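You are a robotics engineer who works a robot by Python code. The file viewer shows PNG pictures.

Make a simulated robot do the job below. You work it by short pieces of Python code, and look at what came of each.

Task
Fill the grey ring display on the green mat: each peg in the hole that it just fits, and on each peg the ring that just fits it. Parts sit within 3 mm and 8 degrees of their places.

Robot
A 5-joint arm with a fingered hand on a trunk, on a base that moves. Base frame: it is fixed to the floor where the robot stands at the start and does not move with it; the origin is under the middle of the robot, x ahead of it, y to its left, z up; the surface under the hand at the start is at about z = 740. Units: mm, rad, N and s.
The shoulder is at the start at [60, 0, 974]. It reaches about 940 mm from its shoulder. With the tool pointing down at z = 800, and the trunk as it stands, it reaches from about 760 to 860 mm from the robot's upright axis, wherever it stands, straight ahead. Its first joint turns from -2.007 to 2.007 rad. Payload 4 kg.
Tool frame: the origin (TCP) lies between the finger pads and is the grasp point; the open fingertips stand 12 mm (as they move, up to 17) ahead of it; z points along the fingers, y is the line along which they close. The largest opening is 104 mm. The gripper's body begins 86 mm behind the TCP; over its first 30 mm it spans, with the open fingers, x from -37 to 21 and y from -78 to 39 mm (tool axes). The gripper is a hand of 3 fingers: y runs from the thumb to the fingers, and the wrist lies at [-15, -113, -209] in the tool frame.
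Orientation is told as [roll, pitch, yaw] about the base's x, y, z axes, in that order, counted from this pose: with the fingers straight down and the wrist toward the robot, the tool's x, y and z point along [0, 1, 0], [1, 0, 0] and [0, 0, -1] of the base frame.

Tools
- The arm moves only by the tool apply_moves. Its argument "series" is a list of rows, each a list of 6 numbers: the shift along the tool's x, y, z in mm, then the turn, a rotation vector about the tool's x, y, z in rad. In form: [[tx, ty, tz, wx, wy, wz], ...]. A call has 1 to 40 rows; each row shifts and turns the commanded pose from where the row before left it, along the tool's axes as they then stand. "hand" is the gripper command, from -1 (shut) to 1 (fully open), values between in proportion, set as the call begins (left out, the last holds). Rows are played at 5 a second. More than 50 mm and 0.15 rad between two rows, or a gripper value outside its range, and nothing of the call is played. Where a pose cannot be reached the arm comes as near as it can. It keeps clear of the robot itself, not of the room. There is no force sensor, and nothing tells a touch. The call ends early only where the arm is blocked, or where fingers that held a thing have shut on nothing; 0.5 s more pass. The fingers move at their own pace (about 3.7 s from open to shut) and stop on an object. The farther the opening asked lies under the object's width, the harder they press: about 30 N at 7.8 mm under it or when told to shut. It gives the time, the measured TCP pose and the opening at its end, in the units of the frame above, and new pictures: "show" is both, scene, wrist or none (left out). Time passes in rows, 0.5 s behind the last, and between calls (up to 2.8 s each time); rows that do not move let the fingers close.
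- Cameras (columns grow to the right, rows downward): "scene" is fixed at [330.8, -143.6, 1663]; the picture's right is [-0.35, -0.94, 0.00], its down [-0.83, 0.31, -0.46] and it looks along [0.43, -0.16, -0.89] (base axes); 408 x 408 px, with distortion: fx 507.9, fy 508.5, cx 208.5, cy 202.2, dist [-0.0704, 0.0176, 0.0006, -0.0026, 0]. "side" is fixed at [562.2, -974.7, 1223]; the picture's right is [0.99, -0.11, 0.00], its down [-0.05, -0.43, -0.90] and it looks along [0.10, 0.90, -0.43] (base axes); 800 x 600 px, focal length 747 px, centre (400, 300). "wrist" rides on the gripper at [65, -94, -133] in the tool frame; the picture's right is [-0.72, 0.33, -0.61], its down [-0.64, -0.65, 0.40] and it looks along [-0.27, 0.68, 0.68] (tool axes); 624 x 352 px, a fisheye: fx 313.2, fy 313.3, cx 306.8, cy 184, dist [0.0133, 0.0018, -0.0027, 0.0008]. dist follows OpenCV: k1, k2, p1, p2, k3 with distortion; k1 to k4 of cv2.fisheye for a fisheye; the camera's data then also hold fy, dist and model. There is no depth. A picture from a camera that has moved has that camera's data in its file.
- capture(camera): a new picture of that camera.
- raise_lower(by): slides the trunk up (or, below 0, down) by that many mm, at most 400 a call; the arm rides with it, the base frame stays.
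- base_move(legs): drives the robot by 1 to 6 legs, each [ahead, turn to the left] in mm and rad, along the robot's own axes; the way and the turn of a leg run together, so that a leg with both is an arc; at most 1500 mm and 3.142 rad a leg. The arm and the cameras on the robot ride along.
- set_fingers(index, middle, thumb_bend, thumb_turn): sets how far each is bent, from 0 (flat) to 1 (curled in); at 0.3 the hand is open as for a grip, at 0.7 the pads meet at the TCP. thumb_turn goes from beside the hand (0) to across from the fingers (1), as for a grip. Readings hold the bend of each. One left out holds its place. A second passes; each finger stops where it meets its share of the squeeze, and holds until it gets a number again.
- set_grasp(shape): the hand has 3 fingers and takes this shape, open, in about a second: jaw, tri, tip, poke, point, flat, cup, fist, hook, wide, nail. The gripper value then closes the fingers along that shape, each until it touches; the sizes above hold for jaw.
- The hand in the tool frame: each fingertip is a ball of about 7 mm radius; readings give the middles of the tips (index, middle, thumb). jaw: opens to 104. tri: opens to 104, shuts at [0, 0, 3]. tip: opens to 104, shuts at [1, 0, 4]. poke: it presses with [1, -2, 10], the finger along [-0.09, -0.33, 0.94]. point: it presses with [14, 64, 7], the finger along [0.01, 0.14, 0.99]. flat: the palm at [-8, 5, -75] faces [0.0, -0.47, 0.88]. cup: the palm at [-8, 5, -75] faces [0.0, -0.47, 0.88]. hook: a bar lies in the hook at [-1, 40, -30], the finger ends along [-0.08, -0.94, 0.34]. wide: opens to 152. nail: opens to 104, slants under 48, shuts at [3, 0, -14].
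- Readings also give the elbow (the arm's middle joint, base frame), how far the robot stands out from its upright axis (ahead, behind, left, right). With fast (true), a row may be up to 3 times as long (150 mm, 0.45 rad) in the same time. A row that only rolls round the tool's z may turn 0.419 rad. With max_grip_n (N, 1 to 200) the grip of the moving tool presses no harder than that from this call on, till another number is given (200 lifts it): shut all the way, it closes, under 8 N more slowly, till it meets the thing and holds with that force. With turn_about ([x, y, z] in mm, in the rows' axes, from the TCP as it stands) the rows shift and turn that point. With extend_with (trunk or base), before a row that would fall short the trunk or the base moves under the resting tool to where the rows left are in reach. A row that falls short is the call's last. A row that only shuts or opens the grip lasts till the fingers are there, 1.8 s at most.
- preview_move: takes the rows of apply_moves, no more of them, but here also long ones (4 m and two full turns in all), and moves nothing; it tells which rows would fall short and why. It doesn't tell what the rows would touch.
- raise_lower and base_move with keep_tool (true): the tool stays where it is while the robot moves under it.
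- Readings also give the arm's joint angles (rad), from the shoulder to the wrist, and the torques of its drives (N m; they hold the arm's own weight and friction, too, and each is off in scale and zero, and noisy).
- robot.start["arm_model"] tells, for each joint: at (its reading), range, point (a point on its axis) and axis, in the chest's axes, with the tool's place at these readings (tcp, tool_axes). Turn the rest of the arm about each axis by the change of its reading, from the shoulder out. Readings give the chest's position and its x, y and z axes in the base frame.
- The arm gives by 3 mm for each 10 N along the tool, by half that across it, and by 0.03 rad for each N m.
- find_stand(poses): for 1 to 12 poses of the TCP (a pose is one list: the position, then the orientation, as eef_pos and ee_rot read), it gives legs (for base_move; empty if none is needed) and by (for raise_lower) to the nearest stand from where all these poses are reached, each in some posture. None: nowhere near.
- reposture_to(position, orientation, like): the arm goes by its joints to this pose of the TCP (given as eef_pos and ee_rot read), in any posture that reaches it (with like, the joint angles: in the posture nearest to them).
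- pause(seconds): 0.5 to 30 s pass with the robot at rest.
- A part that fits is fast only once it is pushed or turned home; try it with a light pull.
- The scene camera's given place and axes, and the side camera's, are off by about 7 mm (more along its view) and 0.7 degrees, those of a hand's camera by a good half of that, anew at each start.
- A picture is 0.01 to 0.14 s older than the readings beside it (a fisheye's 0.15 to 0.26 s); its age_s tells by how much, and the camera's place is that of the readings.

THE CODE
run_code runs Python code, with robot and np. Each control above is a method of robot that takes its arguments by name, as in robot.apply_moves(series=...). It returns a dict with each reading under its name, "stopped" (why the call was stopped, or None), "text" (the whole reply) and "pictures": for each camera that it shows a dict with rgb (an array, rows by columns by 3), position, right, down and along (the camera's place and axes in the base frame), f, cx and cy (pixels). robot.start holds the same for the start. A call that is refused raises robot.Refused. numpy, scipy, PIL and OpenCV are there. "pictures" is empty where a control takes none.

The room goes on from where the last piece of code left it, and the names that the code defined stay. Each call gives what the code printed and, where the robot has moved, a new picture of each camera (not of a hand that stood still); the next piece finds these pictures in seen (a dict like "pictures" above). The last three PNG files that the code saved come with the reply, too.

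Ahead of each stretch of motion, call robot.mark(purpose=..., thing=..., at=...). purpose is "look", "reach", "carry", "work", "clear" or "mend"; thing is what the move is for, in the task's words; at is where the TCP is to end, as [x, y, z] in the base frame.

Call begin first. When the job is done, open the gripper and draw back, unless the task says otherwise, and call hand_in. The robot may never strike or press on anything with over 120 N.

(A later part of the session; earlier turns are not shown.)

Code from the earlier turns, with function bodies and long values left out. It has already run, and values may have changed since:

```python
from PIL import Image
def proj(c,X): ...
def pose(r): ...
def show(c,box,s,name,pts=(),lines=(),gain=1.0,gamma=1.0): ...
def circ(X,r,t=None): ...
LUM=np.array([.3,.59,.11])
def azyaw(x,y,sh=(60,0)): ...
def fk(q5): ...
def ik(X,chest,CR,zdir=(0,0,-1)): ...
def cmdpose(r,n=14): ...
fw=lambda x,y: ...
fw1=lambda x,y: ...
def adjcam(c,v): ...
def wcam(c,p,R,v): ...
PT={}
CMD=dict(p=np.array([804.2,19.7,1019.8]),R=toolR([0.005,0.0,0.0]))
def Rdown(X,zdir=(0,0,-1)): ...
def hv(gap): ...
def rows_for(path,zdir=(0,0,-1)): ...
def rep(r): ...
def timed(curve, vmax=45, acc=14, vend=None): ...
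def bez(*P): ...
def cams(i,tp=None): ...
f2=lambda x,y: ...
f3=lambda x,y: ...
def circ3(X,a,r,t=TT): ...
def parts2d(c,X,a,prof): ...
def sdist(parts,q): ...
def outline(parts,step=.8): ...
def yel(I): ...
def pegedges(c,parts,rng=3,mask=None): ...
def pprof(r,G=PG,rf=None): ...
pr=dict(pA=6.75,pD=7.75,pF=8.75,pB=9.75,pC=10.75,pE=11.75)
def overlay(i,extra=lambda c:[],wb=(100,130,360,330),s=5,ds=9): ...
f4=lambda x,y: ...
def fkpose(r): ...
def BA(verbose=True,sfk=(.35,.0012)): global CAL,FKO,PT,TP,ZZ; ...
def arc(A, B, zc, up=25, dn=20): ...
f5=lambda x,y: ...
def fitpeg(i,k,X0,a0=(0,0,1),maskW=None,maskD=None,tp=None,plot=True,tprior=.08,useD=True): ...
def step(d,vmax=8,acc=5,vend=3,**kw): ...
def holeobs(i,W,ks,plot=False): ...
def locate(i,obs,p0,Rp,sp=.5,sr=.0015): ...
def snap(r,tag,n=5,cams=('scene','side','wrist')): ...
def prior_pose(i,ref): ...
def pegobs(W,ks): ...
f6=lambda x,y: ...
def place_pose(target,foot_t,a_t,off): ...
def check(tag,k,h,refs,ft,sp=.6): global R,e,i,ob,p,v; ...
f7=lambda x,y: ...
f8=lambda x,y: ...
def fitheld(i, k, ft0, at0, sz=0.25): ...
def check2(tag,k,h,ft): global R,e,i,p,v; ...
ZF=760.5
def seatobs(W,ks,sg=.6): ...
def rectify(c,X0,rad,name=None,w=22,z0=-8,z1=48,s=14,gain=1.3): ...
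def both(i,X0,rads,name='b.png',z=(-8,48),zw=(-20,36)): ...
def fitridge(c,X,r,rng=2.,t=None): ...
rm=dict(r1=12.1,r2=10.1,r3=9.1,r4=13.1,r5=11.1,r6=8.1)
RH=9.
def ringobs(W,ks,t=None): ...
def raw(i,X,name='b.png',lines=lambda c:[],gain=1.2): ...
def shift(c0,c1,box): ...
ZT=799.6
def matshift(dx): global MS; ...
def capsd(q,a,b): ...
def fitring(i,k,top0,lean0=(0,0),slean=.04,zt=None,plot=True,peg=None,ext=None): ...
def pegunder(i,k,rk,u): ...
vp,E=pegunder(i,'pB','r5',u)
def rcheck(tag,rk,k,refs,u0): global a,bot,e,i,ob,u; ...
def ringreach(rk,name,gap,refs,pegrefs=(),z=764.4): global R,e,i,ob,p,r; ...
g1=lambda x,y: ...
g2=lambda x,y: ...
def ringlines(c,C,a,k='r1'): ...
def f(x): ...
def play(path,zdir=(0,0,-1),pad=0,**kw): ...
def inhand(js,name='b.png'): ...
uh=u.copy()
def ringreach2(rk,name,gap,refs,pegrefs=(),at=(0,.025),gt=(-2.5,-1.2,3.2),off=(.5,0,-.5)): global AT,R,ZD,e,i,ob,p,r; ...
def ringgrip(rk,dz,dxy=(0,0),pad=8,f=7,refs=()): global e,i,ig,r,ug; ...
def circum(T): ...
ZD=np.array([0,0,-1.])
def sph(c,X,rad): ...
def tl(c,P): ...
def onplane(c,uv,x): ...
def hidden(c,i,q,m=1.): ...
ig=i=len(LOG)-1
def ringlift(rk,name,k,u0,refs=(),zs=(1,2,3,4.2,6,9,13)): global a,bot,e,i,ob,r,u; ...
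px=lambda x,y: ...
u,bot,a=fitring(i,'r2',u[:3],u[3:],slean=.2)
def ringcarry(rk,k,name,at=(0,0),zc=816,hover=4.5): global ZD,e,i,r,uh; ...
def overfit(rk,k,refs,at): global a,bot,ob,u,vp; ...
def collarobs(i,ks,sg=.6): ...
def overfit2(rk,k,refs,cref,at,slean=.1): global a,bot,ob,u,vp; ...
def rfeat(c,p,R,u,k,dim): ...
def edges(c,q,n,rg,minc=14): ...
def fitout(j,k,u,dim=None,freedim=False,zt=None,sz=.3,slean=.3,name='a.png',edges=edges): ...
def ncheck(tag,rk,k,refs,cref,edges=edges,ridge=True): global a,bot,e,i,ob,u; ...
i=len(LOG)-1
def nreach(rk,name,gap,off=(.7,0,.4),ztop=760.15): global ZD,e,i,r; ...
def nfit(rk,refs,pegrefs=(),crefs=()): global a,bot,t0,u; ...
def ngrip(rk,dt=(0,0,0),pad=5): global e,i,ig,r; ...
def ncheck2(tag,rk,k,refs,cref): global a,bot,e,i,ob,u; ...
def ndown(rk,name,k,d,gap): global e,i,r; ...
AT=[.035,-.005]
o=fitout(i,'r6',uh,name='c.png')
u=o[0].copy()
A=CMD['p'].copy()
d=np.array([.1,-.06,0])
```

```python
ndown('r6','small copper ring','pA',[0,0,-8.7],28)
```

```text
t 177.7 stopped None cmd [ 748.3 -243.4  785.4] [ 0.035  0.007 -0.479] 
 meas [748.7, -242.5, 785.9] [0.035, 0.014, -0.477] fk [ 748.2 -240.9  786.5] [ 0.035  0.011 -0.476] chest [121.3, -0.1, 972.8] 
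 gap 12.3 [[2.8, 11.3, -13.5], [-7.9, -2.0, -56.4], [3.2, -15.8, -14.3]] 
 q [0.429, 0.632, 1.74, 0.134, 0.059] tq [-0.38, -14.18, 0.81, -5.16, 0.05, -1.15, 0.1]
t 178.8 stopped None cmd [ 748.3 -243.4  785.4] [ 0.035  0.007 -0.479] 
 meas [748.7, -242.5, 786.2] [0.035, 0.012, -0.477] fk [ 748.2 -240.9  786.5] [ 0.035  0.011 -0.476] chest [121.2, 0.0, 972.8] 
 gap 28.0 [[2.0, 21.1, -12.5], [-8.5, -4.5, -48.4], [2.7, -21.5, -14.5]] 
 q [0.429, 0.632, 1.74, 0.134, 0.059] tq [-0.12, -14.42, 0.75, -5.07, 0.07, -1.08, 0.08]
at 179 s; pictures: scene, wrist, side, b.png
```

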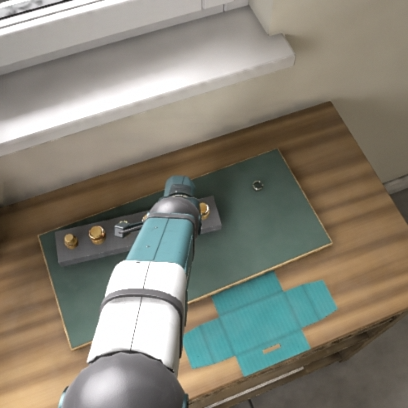

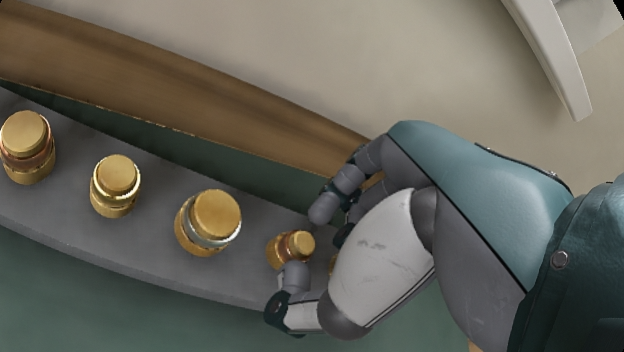

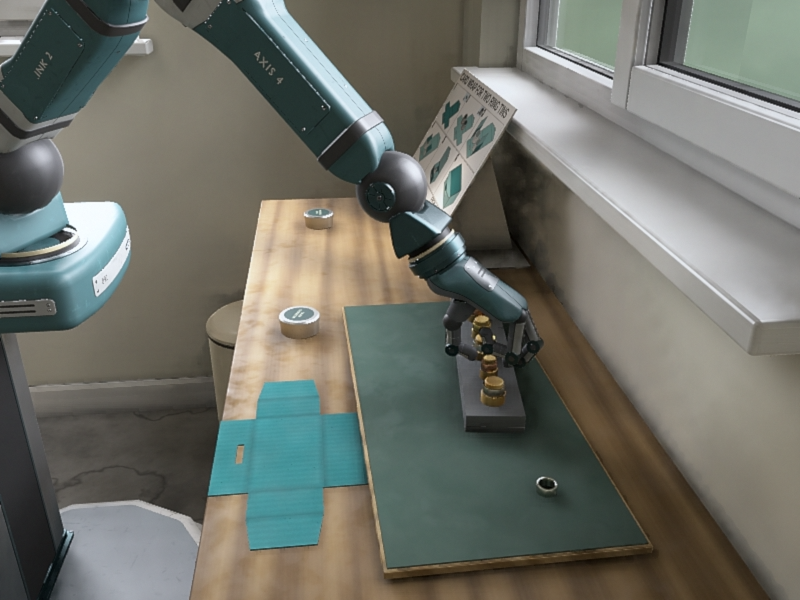

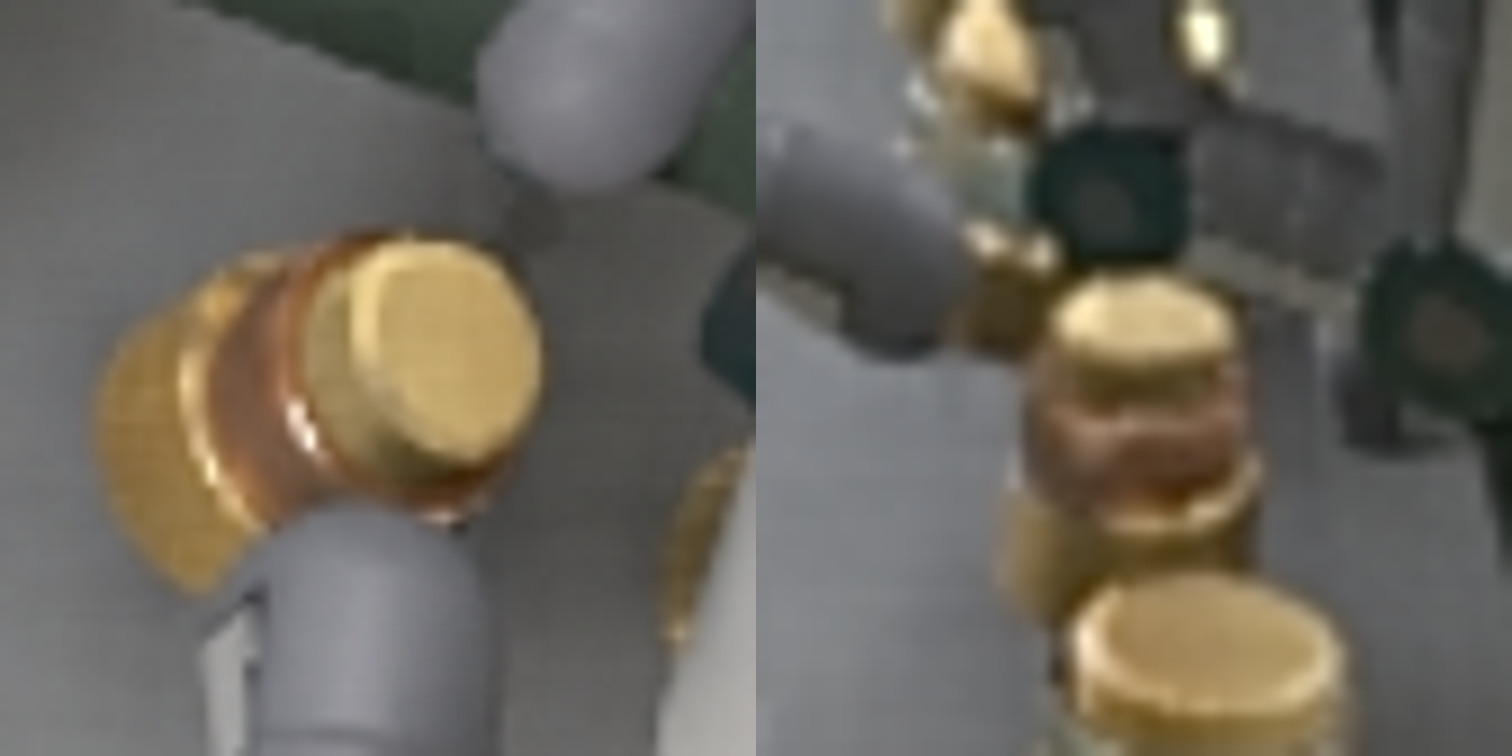

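```python
NG=np.array([3.0,-1.3,-11.1])
nreach('r3','small silver ring',28,off=(.9,.7,.1),ztop=760.2)
W=cams(i)[2]; print({k:proj(W,PT[k])[0].round() for k in('r3','tB','tA','m3')})
nfit('r3',[])
```

```text
13 every row is in reach
t 181.9 stopped None cmd [ 764.4 -421.7  749. ] [ 0.     0.    -0.646] 
 meas [763.4, -422.1, 750.5] [0.0, 0.005, -0.649] fk [ 764.5 -419.6  751.2] [ 0.001  0.004 -0.646] chest [121.2, -0.1, 972.8] 
 gap 27.7 [[2.0, 21.1, -12.5], [-9.0, -4.6, -46.8], [2.7, -21.5, -14.5]] 
 q [0.644, 0.951, 1.251, 0.298, 0.002] tq [-0.13, -17.89, 0.73, -5.29, 0.09, -1.13, 0.14]
{'r3': array([304., 243.]), 'tB': array([  7., 273.]), 'tA': array([-135.,  224.]), 'm3': array([357., 159.])}
located [ 764.55 -422.2   749.74] vs prior [-0.72 -1.16  0.64] [ 0.0001 -0.0001  0.    ] minus cmd [ 0.18 -0.46  0.74] res [0.4 0.2]
ring top in tool [  4.36  -1.43 -10.91]
r3 top in tool [  4.19  -1.07 -10.59] lean [-0.035 -0.001] world axis [-0.022 -0.028  0.999] bottom [ 766.41 -417.96  751.33] sd [0.126 0.164 0.228 0.028 0.01 ] [65, 42, 6]
at 182 s; pictures: scene, wrist, side, a.png, b.png
```

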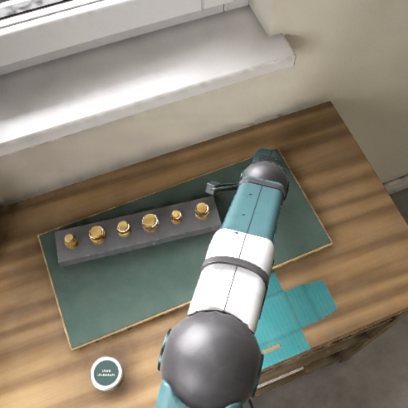

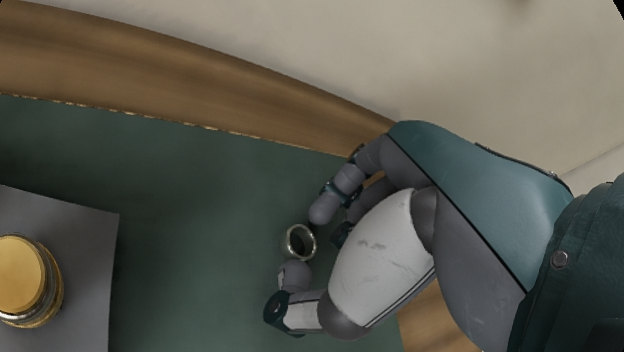

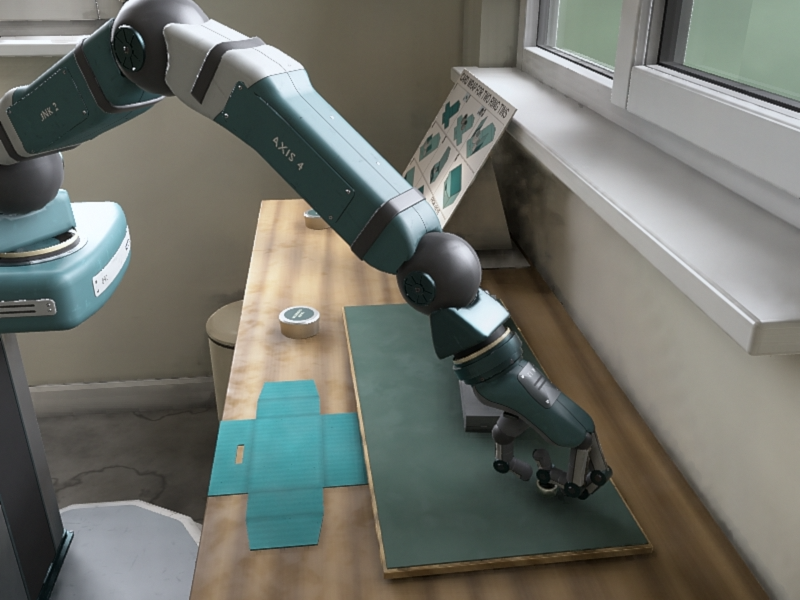

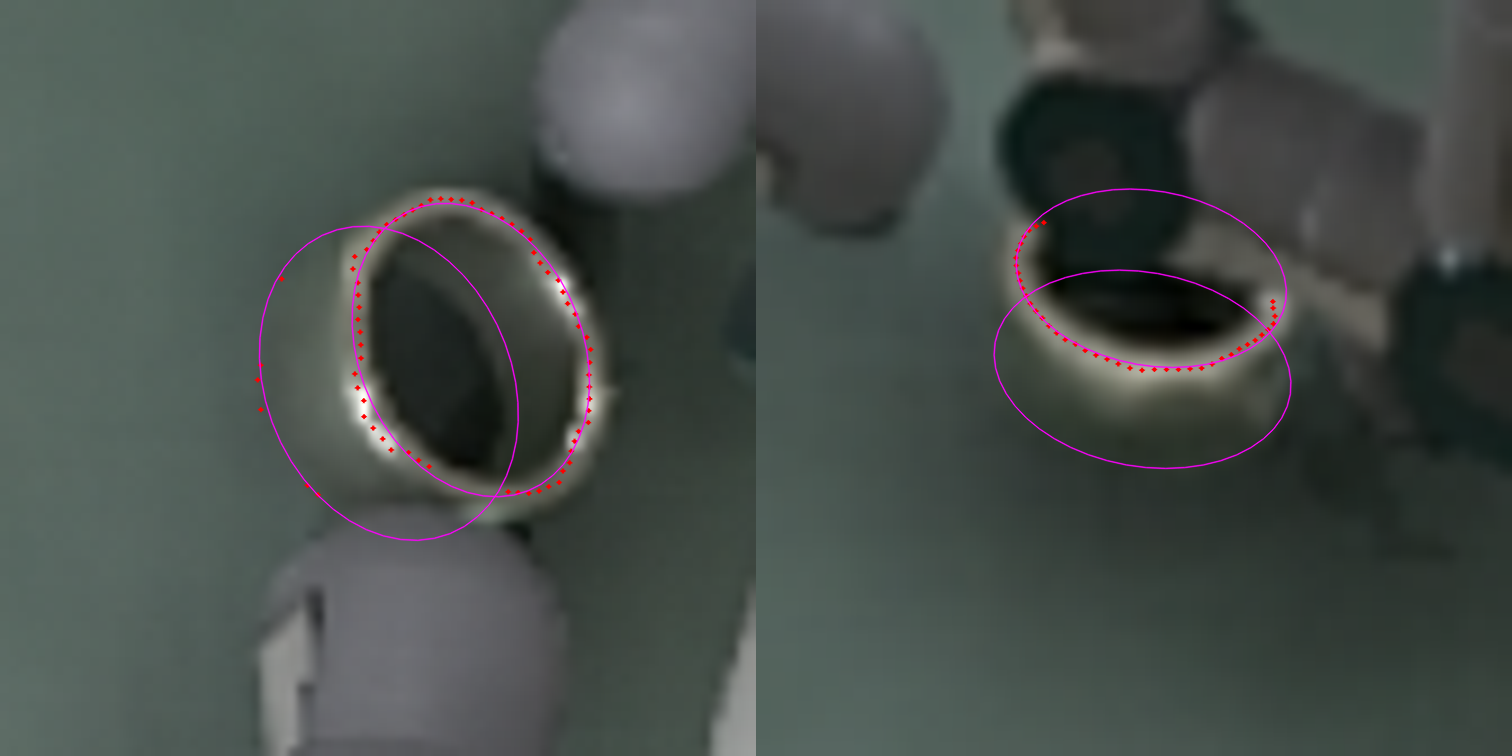

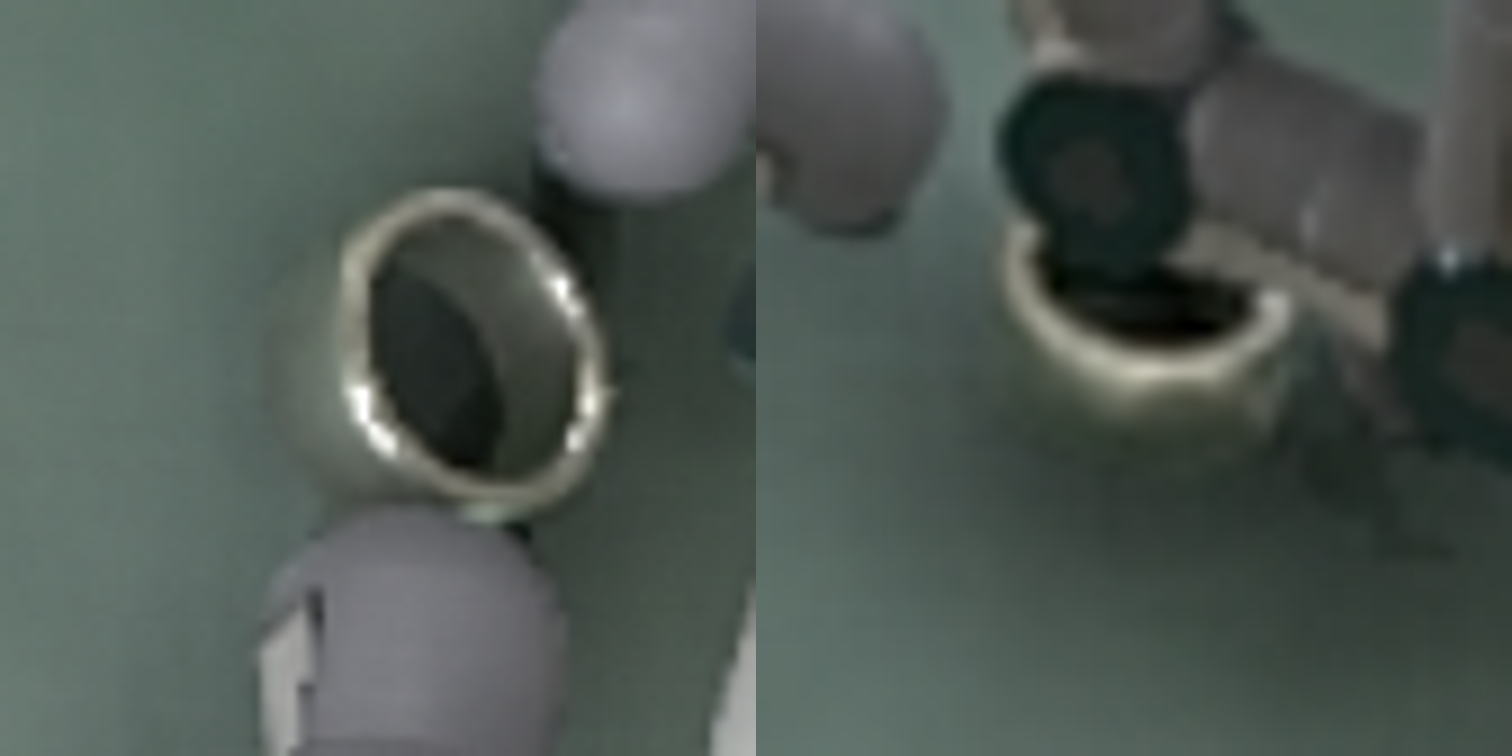

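```python
ia=i; w=ngrip('r3',(.8,0,.6),pad=6)
if 7.5<w<11.5:
    ringlift('r3','small silver ring','pD',[3.2,-1.4,-9.8],[]); inhand([ia,ig,i])
else: raw(i,bot,gain=1.4)
```

```text
t 183.6 stopped None cmd [ 764.8 -421.1  748.4] [ 0.     0.    -0.645] 
 meas [764.3, -421.5, 750.6] [0.001, 0.003, -0.649] fk [ 766.  -418.8  751.1] [ 0.002  0.003 -0.644] chest [121.1, 0.0, 972.8] 
 gap 14.4 [[3.4, 14.0, -12.6], [-7.6, -5.0, -53.3], [2.4, -17.8, -14.8]] 
 q [0.642, 0.953, 1.248, 0.298, 0.003] tq [0.01, -16.19, 0.74, -5.07, 0.08, -0.67, 0.1]
tips minus OD 11.6
at 184 s; pictures: scene, wrist, side, b.png
```

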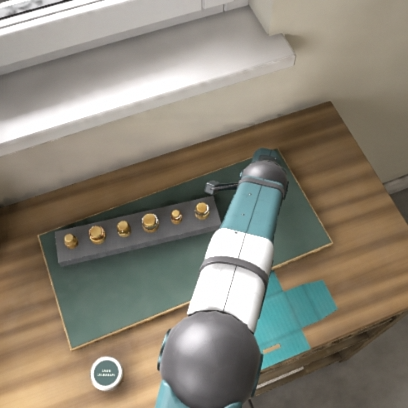

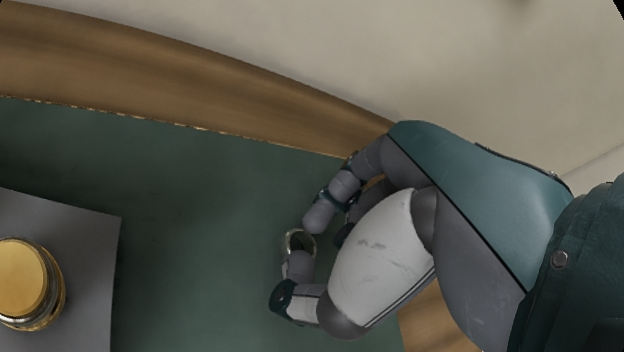

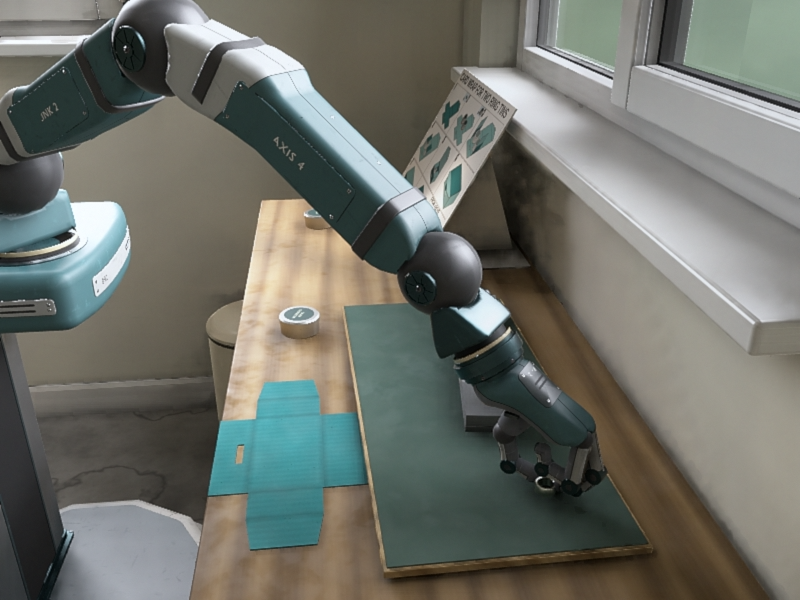

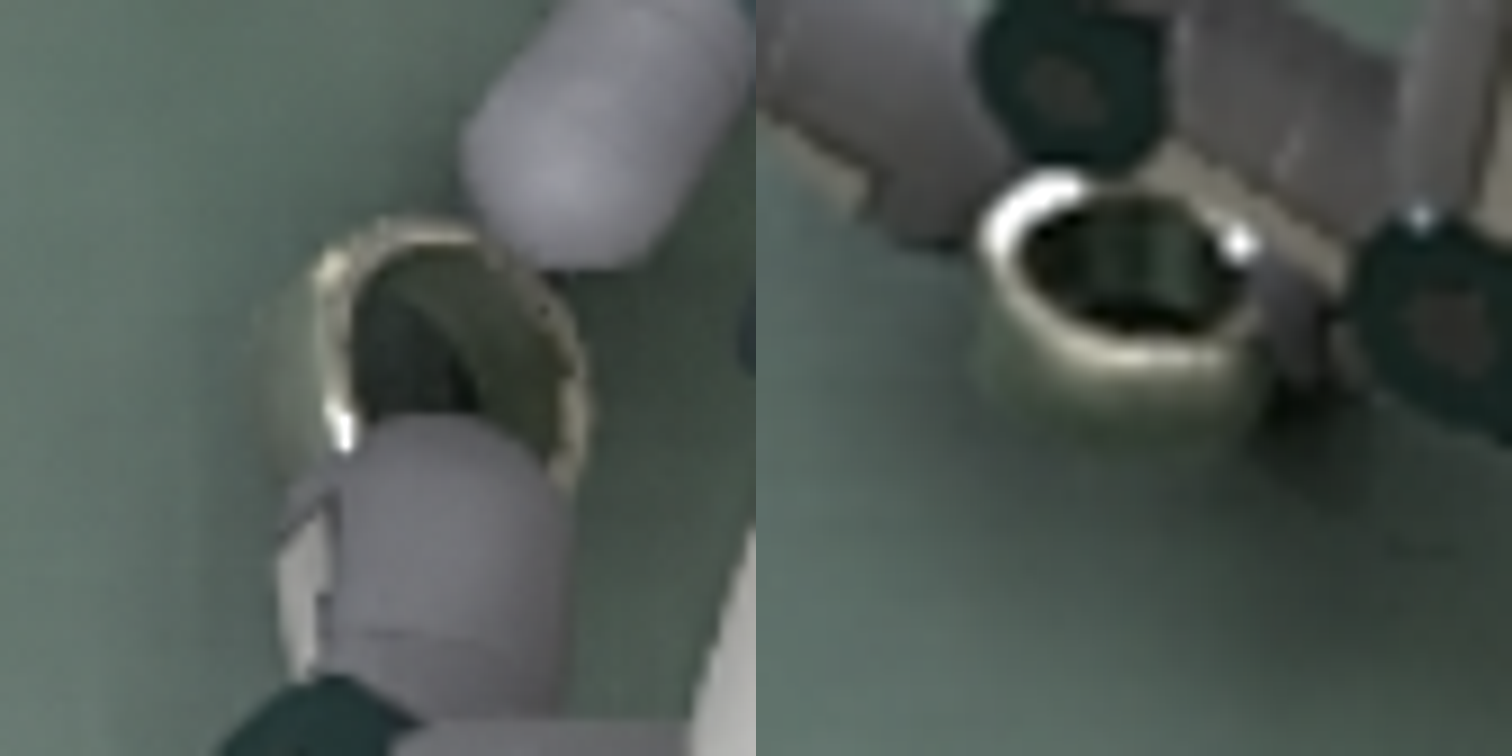

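```python
ringlift('r3','small silver ring','pD',[3.2,-2.2,-9.8],[]); inhand([ia,ig,i])
```

```text
t 185.5 stopped None cmd [ 764.8 -421.1  761.4] [ 0.     0.    -0.645] 
 meas [764.2, -420.5, 761.9] [0.001, 0.003, -0.649] fk [ 765.  -418.2  762. ] [ 0.001  0.005 -0.644] chest [121.2, -0.1, 972.8] 
 gap 14.3 [[3.4, 14.0, -12.6], [-7.7, -2.8, -56.9], [2.4, -17.8, -14.8]] 
 q [0.642, 0.932, 1.253, 0.316, 0.002] tq [-0.19, -17.38, 0.91, -5.66, 0.08, -1.12, 0.07]
r3 top in tool [ 2.93 -2.69 -9.35] lean [ 0.015 -0.006] world axis [0.004 0.015 1.   ] bottom [ 764.61 -417.74  762.49] sd [0.142 0.187 0.174 0.024 0.028] [47, 69, 15]
r3 top in tool [ 2.94 -2.69 -9.35] lean [ 0.015 -0.005] world axis [0.005 0.015 1.   ] bottom [ 764.61 -417.73  762.49] sd [0.142 0.187 0.174 0.024 0.028] [47, 69, 15]
at 186 s; pictures: scene, wrist, side, a.png, b.png
```

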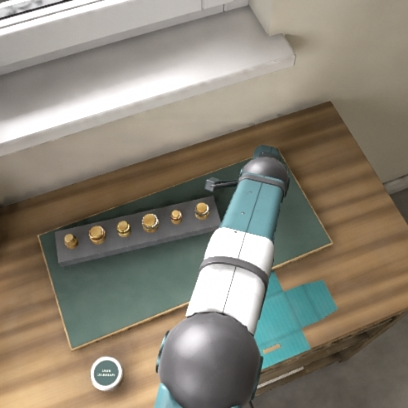

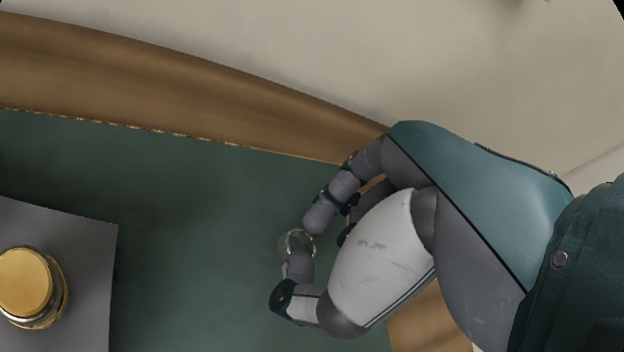

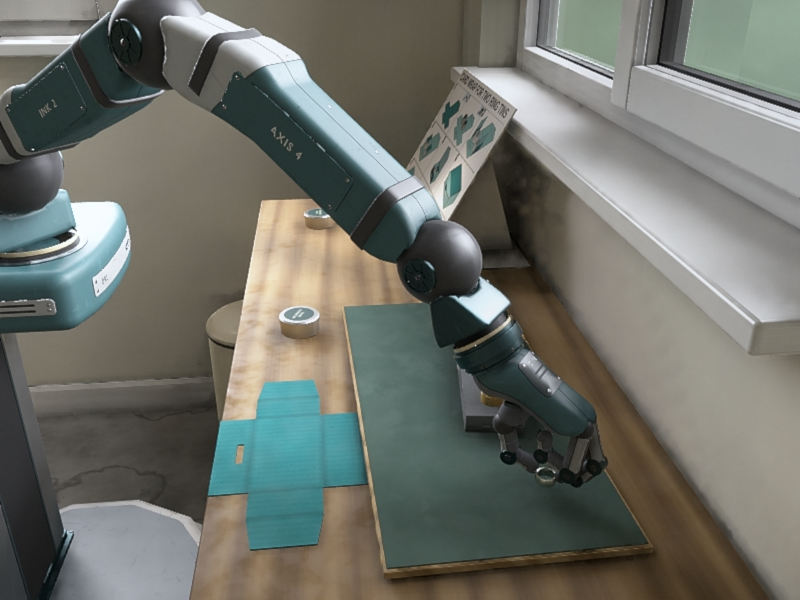

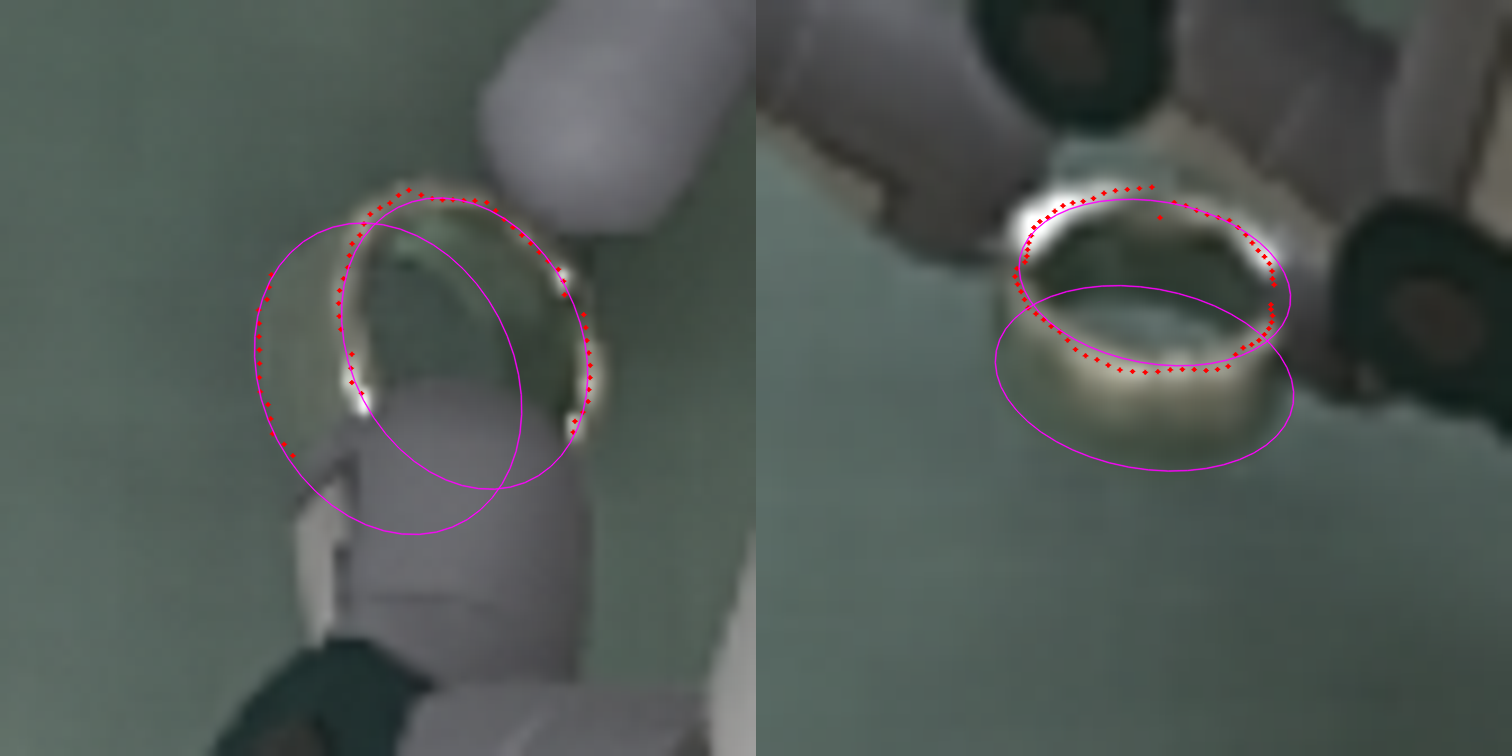

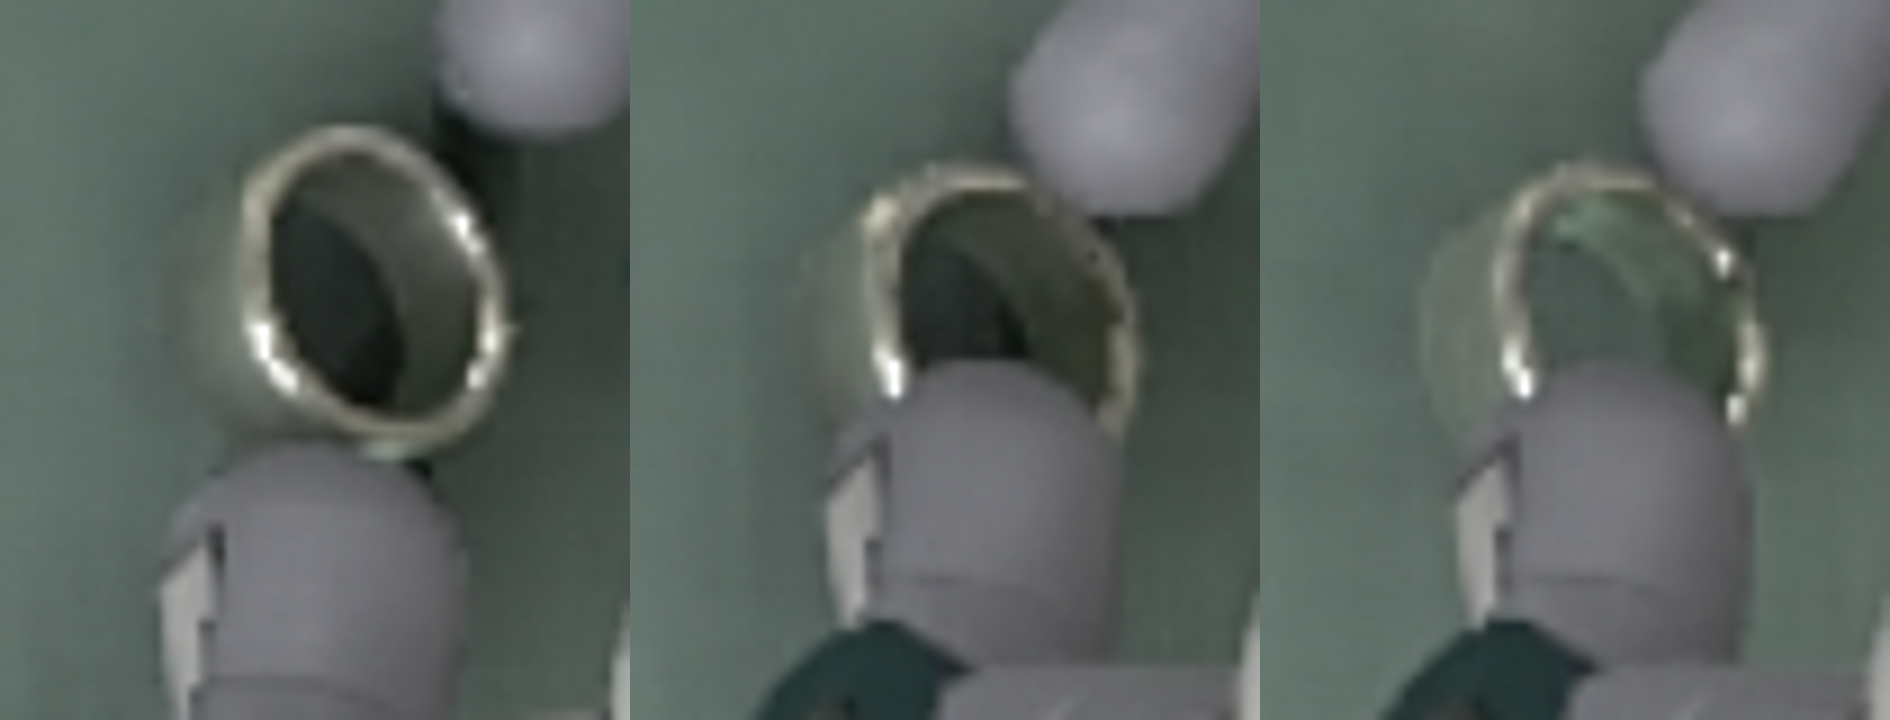

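```python
il=i; OFFH=np.array([-.3,.2,1.0]); AT=[.02,-.005]
ringcarry('r3','pD','small silver ring',AT,hover=4.)
raw(i,np.r_[PT['h1'][:2],ZT+2],gain=1.4)
W=cams(i)[2]; print({k:proj(W,PT[k])[0].round(1) for k in('b1','b2','m2','m1','tF','tE')})
```

```text
20 every row is in reach
t 190.2 stopped None cmd [775.4 -45.3 802.2] [ 0.02   0.006 -0.13 ] 
 meas [774.9, -43.8, 803.8] [0.022, 0.009, -0.129] fk [774.7 -42.7 803.7] [ 0.021  0.01  -0.127] chest [121.2, 0.0, 972.8] 
 gap 13.9 [[3.4, 14.0, -12.6], [-7.7, -2.8, -56.9], [2.4, -17.8, -14.8]] 
 q [0.099, 0.553, 1.819, 0.134, 0.035] tq [0.01, -14.0, 0.74, -4.83, 0.1, -1.05, 0.07]
{'m3': (0.57, -0.09), 'm4': (0.53, 0.22)}
{'b1': array([202.3, 276.1]), 'b2': array([249.9, 199.5]), 'm2': array([204.6, 166.4]), 'm1': array([ 65.2, 494.8]), 'tF': array([394.1, 327.7]), 'tE': array([430.1, 351.1])}
at 190 s; pictures: scene, wrist, side, b.png
```

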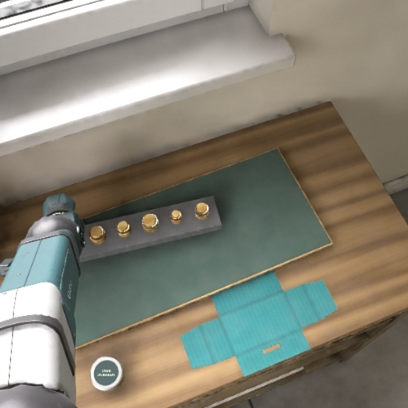

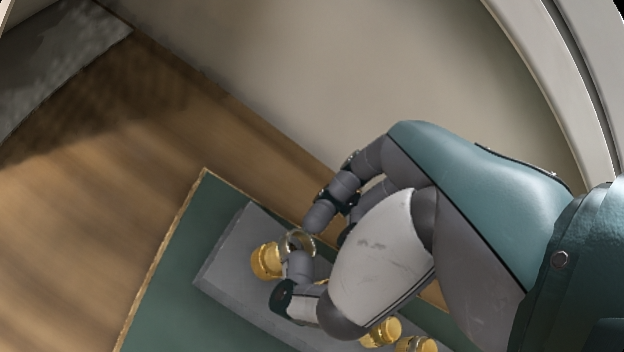

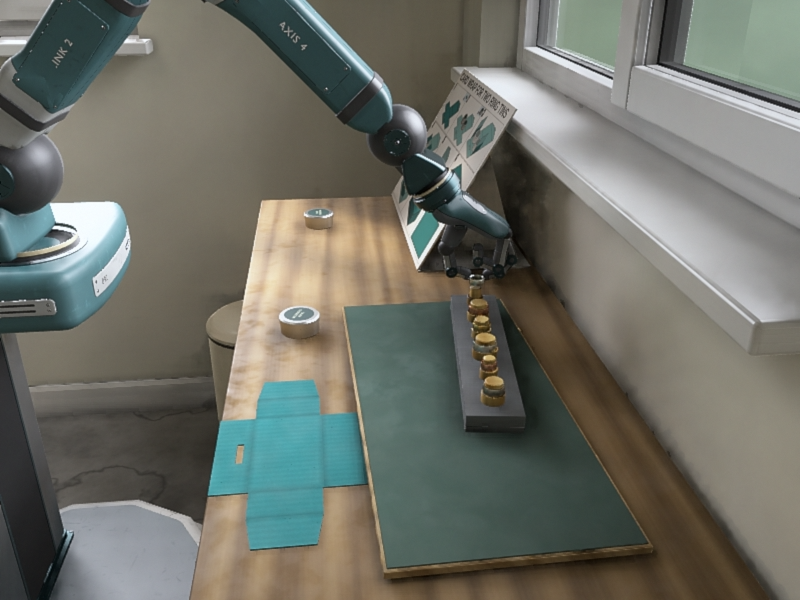

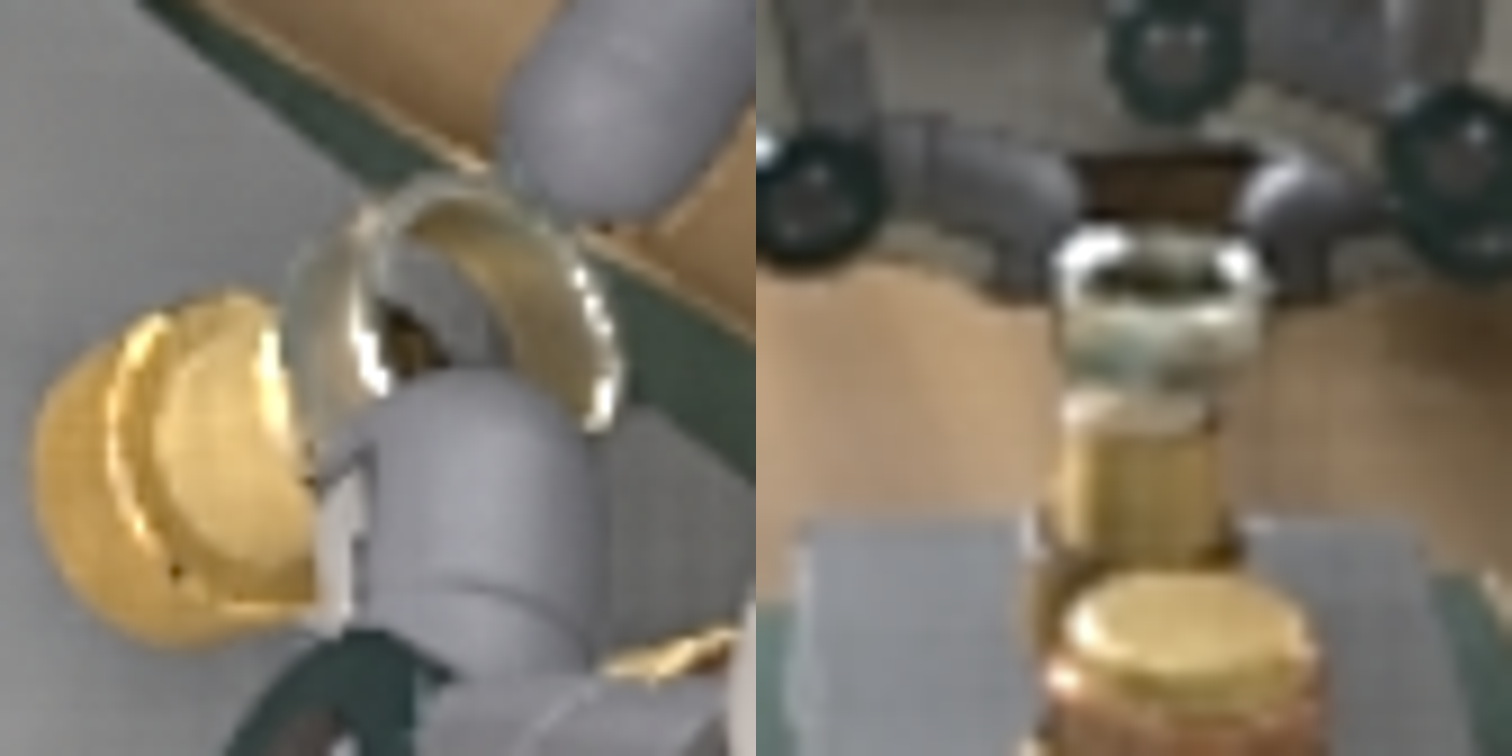

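```python
overfit2('r3','pD',[],[],AT,.1); ur=u.copy(); ih=i
p,R=TP[i]; a_=R@np.r_[uh[3:],-1]; print('with in-hand pose from lift',(np.r_[vp[:2],ZT]-(p+R@uh[:3]-a_*RH)).round(2))
inhand([il,i])
```

```text
pD at [772.59 -43.04 760.5 ] minus hole [-0.28 -0.96] 93
located [775.51 -44.34 803.  ] vs prior [ 0.37  0.8  -0.18] [ 0. -0. -0.] minus cmd [0.07 1.   0.82] res [-0.1 -0.1]
pD at [772.87 -42.17 760.5 ] minus hole [ 0.   -0.09] 92
located [775.5  -44.32 802.98] vs prior [ 0.36  0.83 -0.2 ] [ 0. -0. -0.] minus cmd [0.06 1.03 0.8 ] res [-0.1 -0.1]
r3 top in tool [ 2.7  -2.74 -9.36] lean [0.018 0.014] world axis [ 0.019 -0.004  1.   ] bottom [772.99 -41.44 803.42] sd [0.156 0.212 0.194 0.024 0.026] [44, 68, 15]
pD at [772.85 -42.15 760.5 ] minus hole [-0.02 -0.07] 93
r3 top in tool [ 2.7  -2.74 -9.36] lean [0.018 0.014] world axis [ 0.019 -0.004  1.   ] bottom [773.   -41.44 803.41] sd [0.154 0.19  0.139 0.024 0.026] [44, 68, 15]
peg-ring (held depth) [-0.15 -0.7  -3.81]
r3 top in tool [ 2.7  -2.74 -9.36] lean [0.018 0.014] world axis [ 0.02  -0.005  1.   ] bottom [772.99 -41.44 803.42] sd [0.157 0.213 0.195 0.024 0.026] [44, 68, 15]
peg-ring [-0.14 -0.71 -3.82]
with in-hand pose from lift [-0.4  -0.94 -3.8 ]
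at 190 s; pictures: a.png, b.png
```

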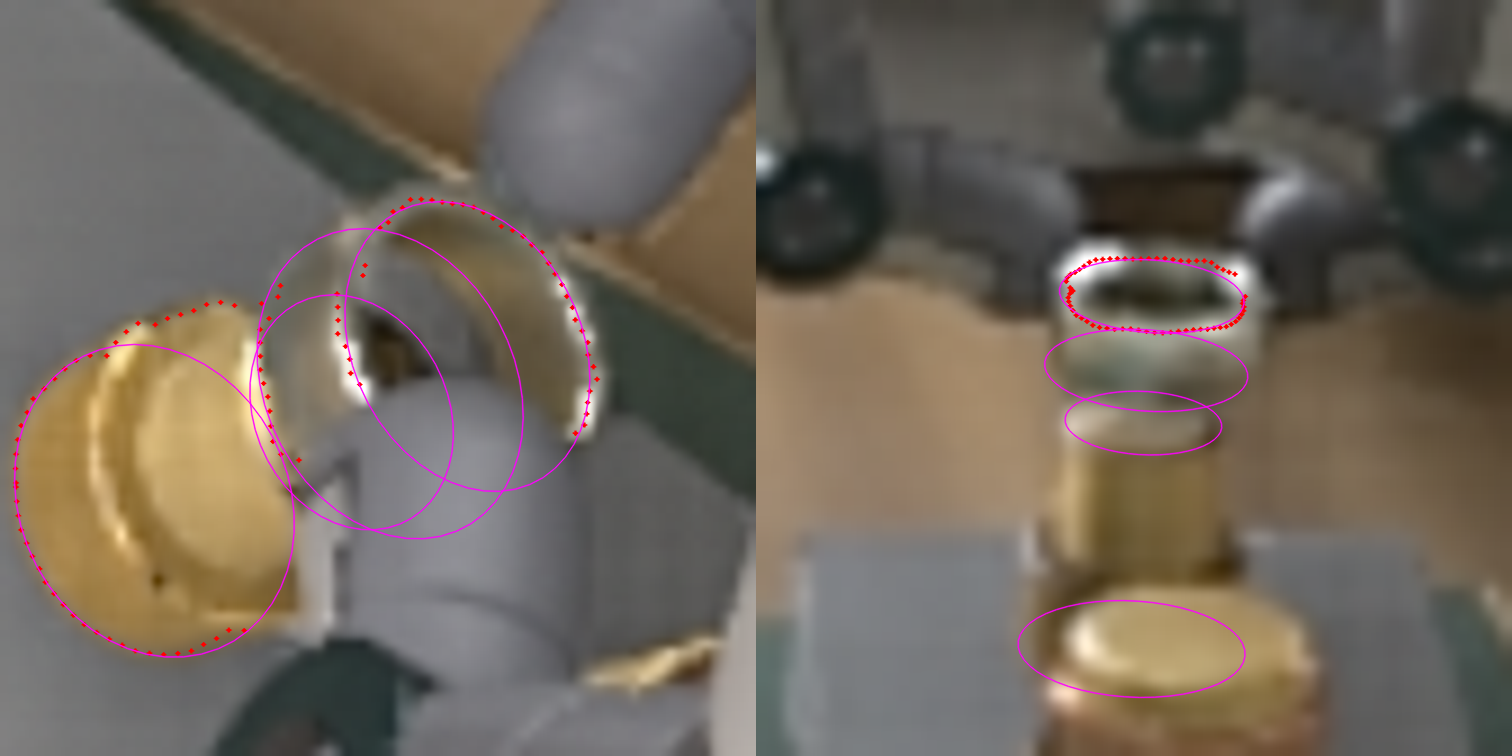

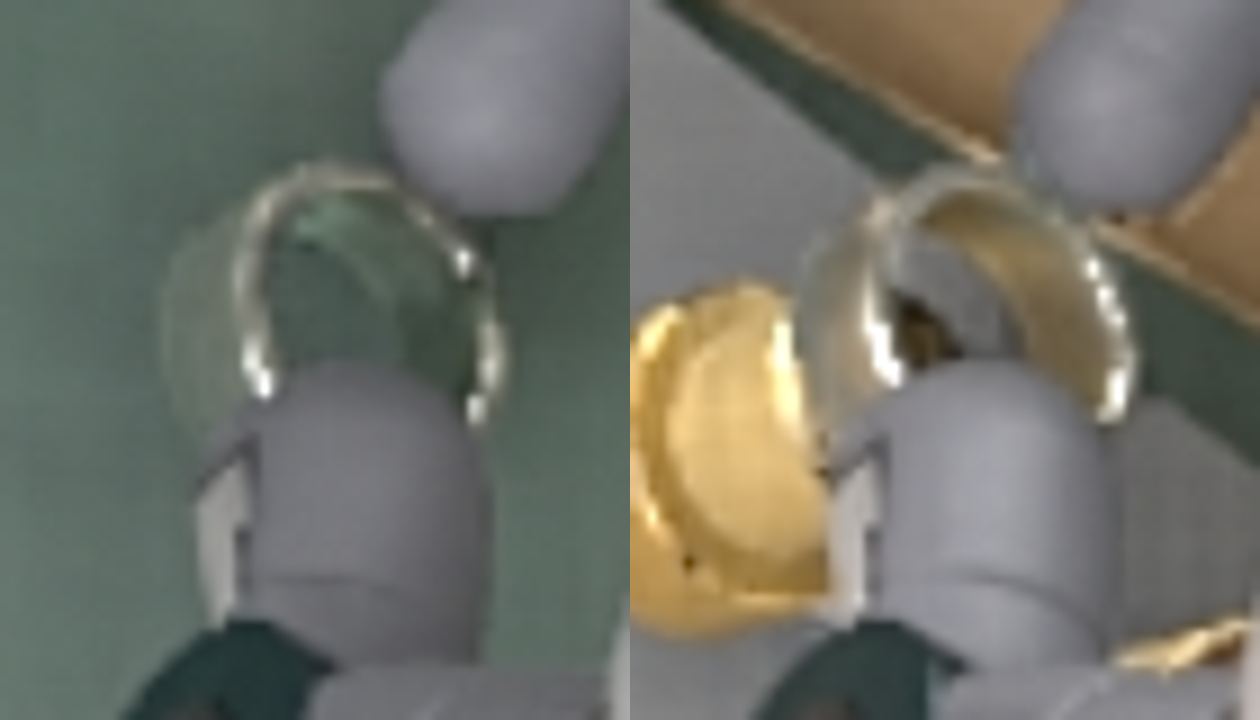

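```python
def sidecmp(i,k,rk,u,v):
    S,D,W,p,R=cams(i); a=R@np.r_[u[3:],-1]; top=p+R@u[:3]
    uu=proj(D,np.r_[v[:2],ZT])[0].astype(int)
    L=[outline(parts2d(D,top,-a,[(rm[rk]+1,.6,8.4)]))[0],outline(parts2d(D,np.r_[v[:2],ZF],[0,0,1],pprof(pr[k])[2:]))[0]]
    box=(uu[0]-15,uu[1]-16,uu[0]+15,uu[1]+14)
    Image.fromarray(np.concatenate([show(D,box,26,None,lines=L,gamma=.8,gain=1.2),show(D,box,26,None,gamma=.8,gain=1.2)],1)).save('a.png')
    return D,uu
D,uu=sidecmp(i,'pD','r3',u,vp)
np.set_printoptions(linewidth=220,suppress=True)
print(proj(D,np.r_[vp[:2],ZT-7])[0],proj(D,bot+[0,0,4])[0]); print(np.arange(uu[0]-11,uu[0]+13)+.5)
for y in (-6,-5,-4,-3,3,4,5): print(y,(D['f32'][uu[1]+y,uu[0]-11:uu[0]+13]@LUM).round().astype(int)); print('   ',(D['f32'][uu[1]+y,uu[0]-11:uu[0]+13]@[1,0,-1]).round().astype(int))
```

```text
[475.45171613 291.39782223] [475.96000417 281.4534038 ]
[464.5 465.5 466.5 467.5 468.5 469.5 470.5 471.5 472.5 473.5 474.5 475.5 476.5 477.5 478.5 479.5 480.5 481.5 482.5 483.5 484.5 485.5 486.5 487.5]
-6 [105 100  91  95  89  60  94 105 110 120 125 122 111 110 116 135 161 147 116  91  48  40  46  51]
    [44 40 37 34 31 26 25 26 25 20 16 13 12 12 13 14 14 15 15 16 17 19 22 23]
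-5 [103 101  96  95  91  67  96  99  93  98 104 112 116 114 103  96 103 102  95  83  49  55  61  62]
    [49 47 46 43 38 32 28 26 23 18 13 11 12 14 15 16 18 18 18 19 22 26 29 30]
-4 [102 100  97  96  91  66  81  83  82  80  83  89  95  92  82  72  70  82  85  77  56  59  61  62]
    [51 50 48 46 41 32 25 20 17 12  8  8 11 14 16 18 19 20 20 21 25 29 32 32]
-3 [104 102 100  97  93  72  65  63  63  68  74  78  77  72  69  64  63  68  67  64  57  63  64  65]
    [52 51 49 47 42 33 22 15 10  7  5  6 10 14 16 18 20 22 23 25 28 31 33 33]
3 [103 103 103 102  98  97 118  99  74  65  63  65  66  61  60  60  59  68  66  63  63  67  69  69]
    [48 48 48 48 48 50 53 51 47 43 41 39 38 38 40 40 39 36 33 31 32 33 33 34]
4 [103 104 105 104 100 101 125 100  68  60  64  67  65  65  70  72  65  68  68  67  65  69  70  71]
    [47 47 48 48 49 56 61 59 52 46 44 44 44 45 47 47 44 38 33 32 32 32 32 33]
5 [102 103 105 104 100 107 133 103  70  61  66  69  68  68  71  72  67  69  68  66  64  68  69  69]
    [46 46 47 47 50 58 65 62 54 47 45 46 46 48 50 50 45 37 32 31 31 31 32 33]
at 190 s; pictures: a.png
```

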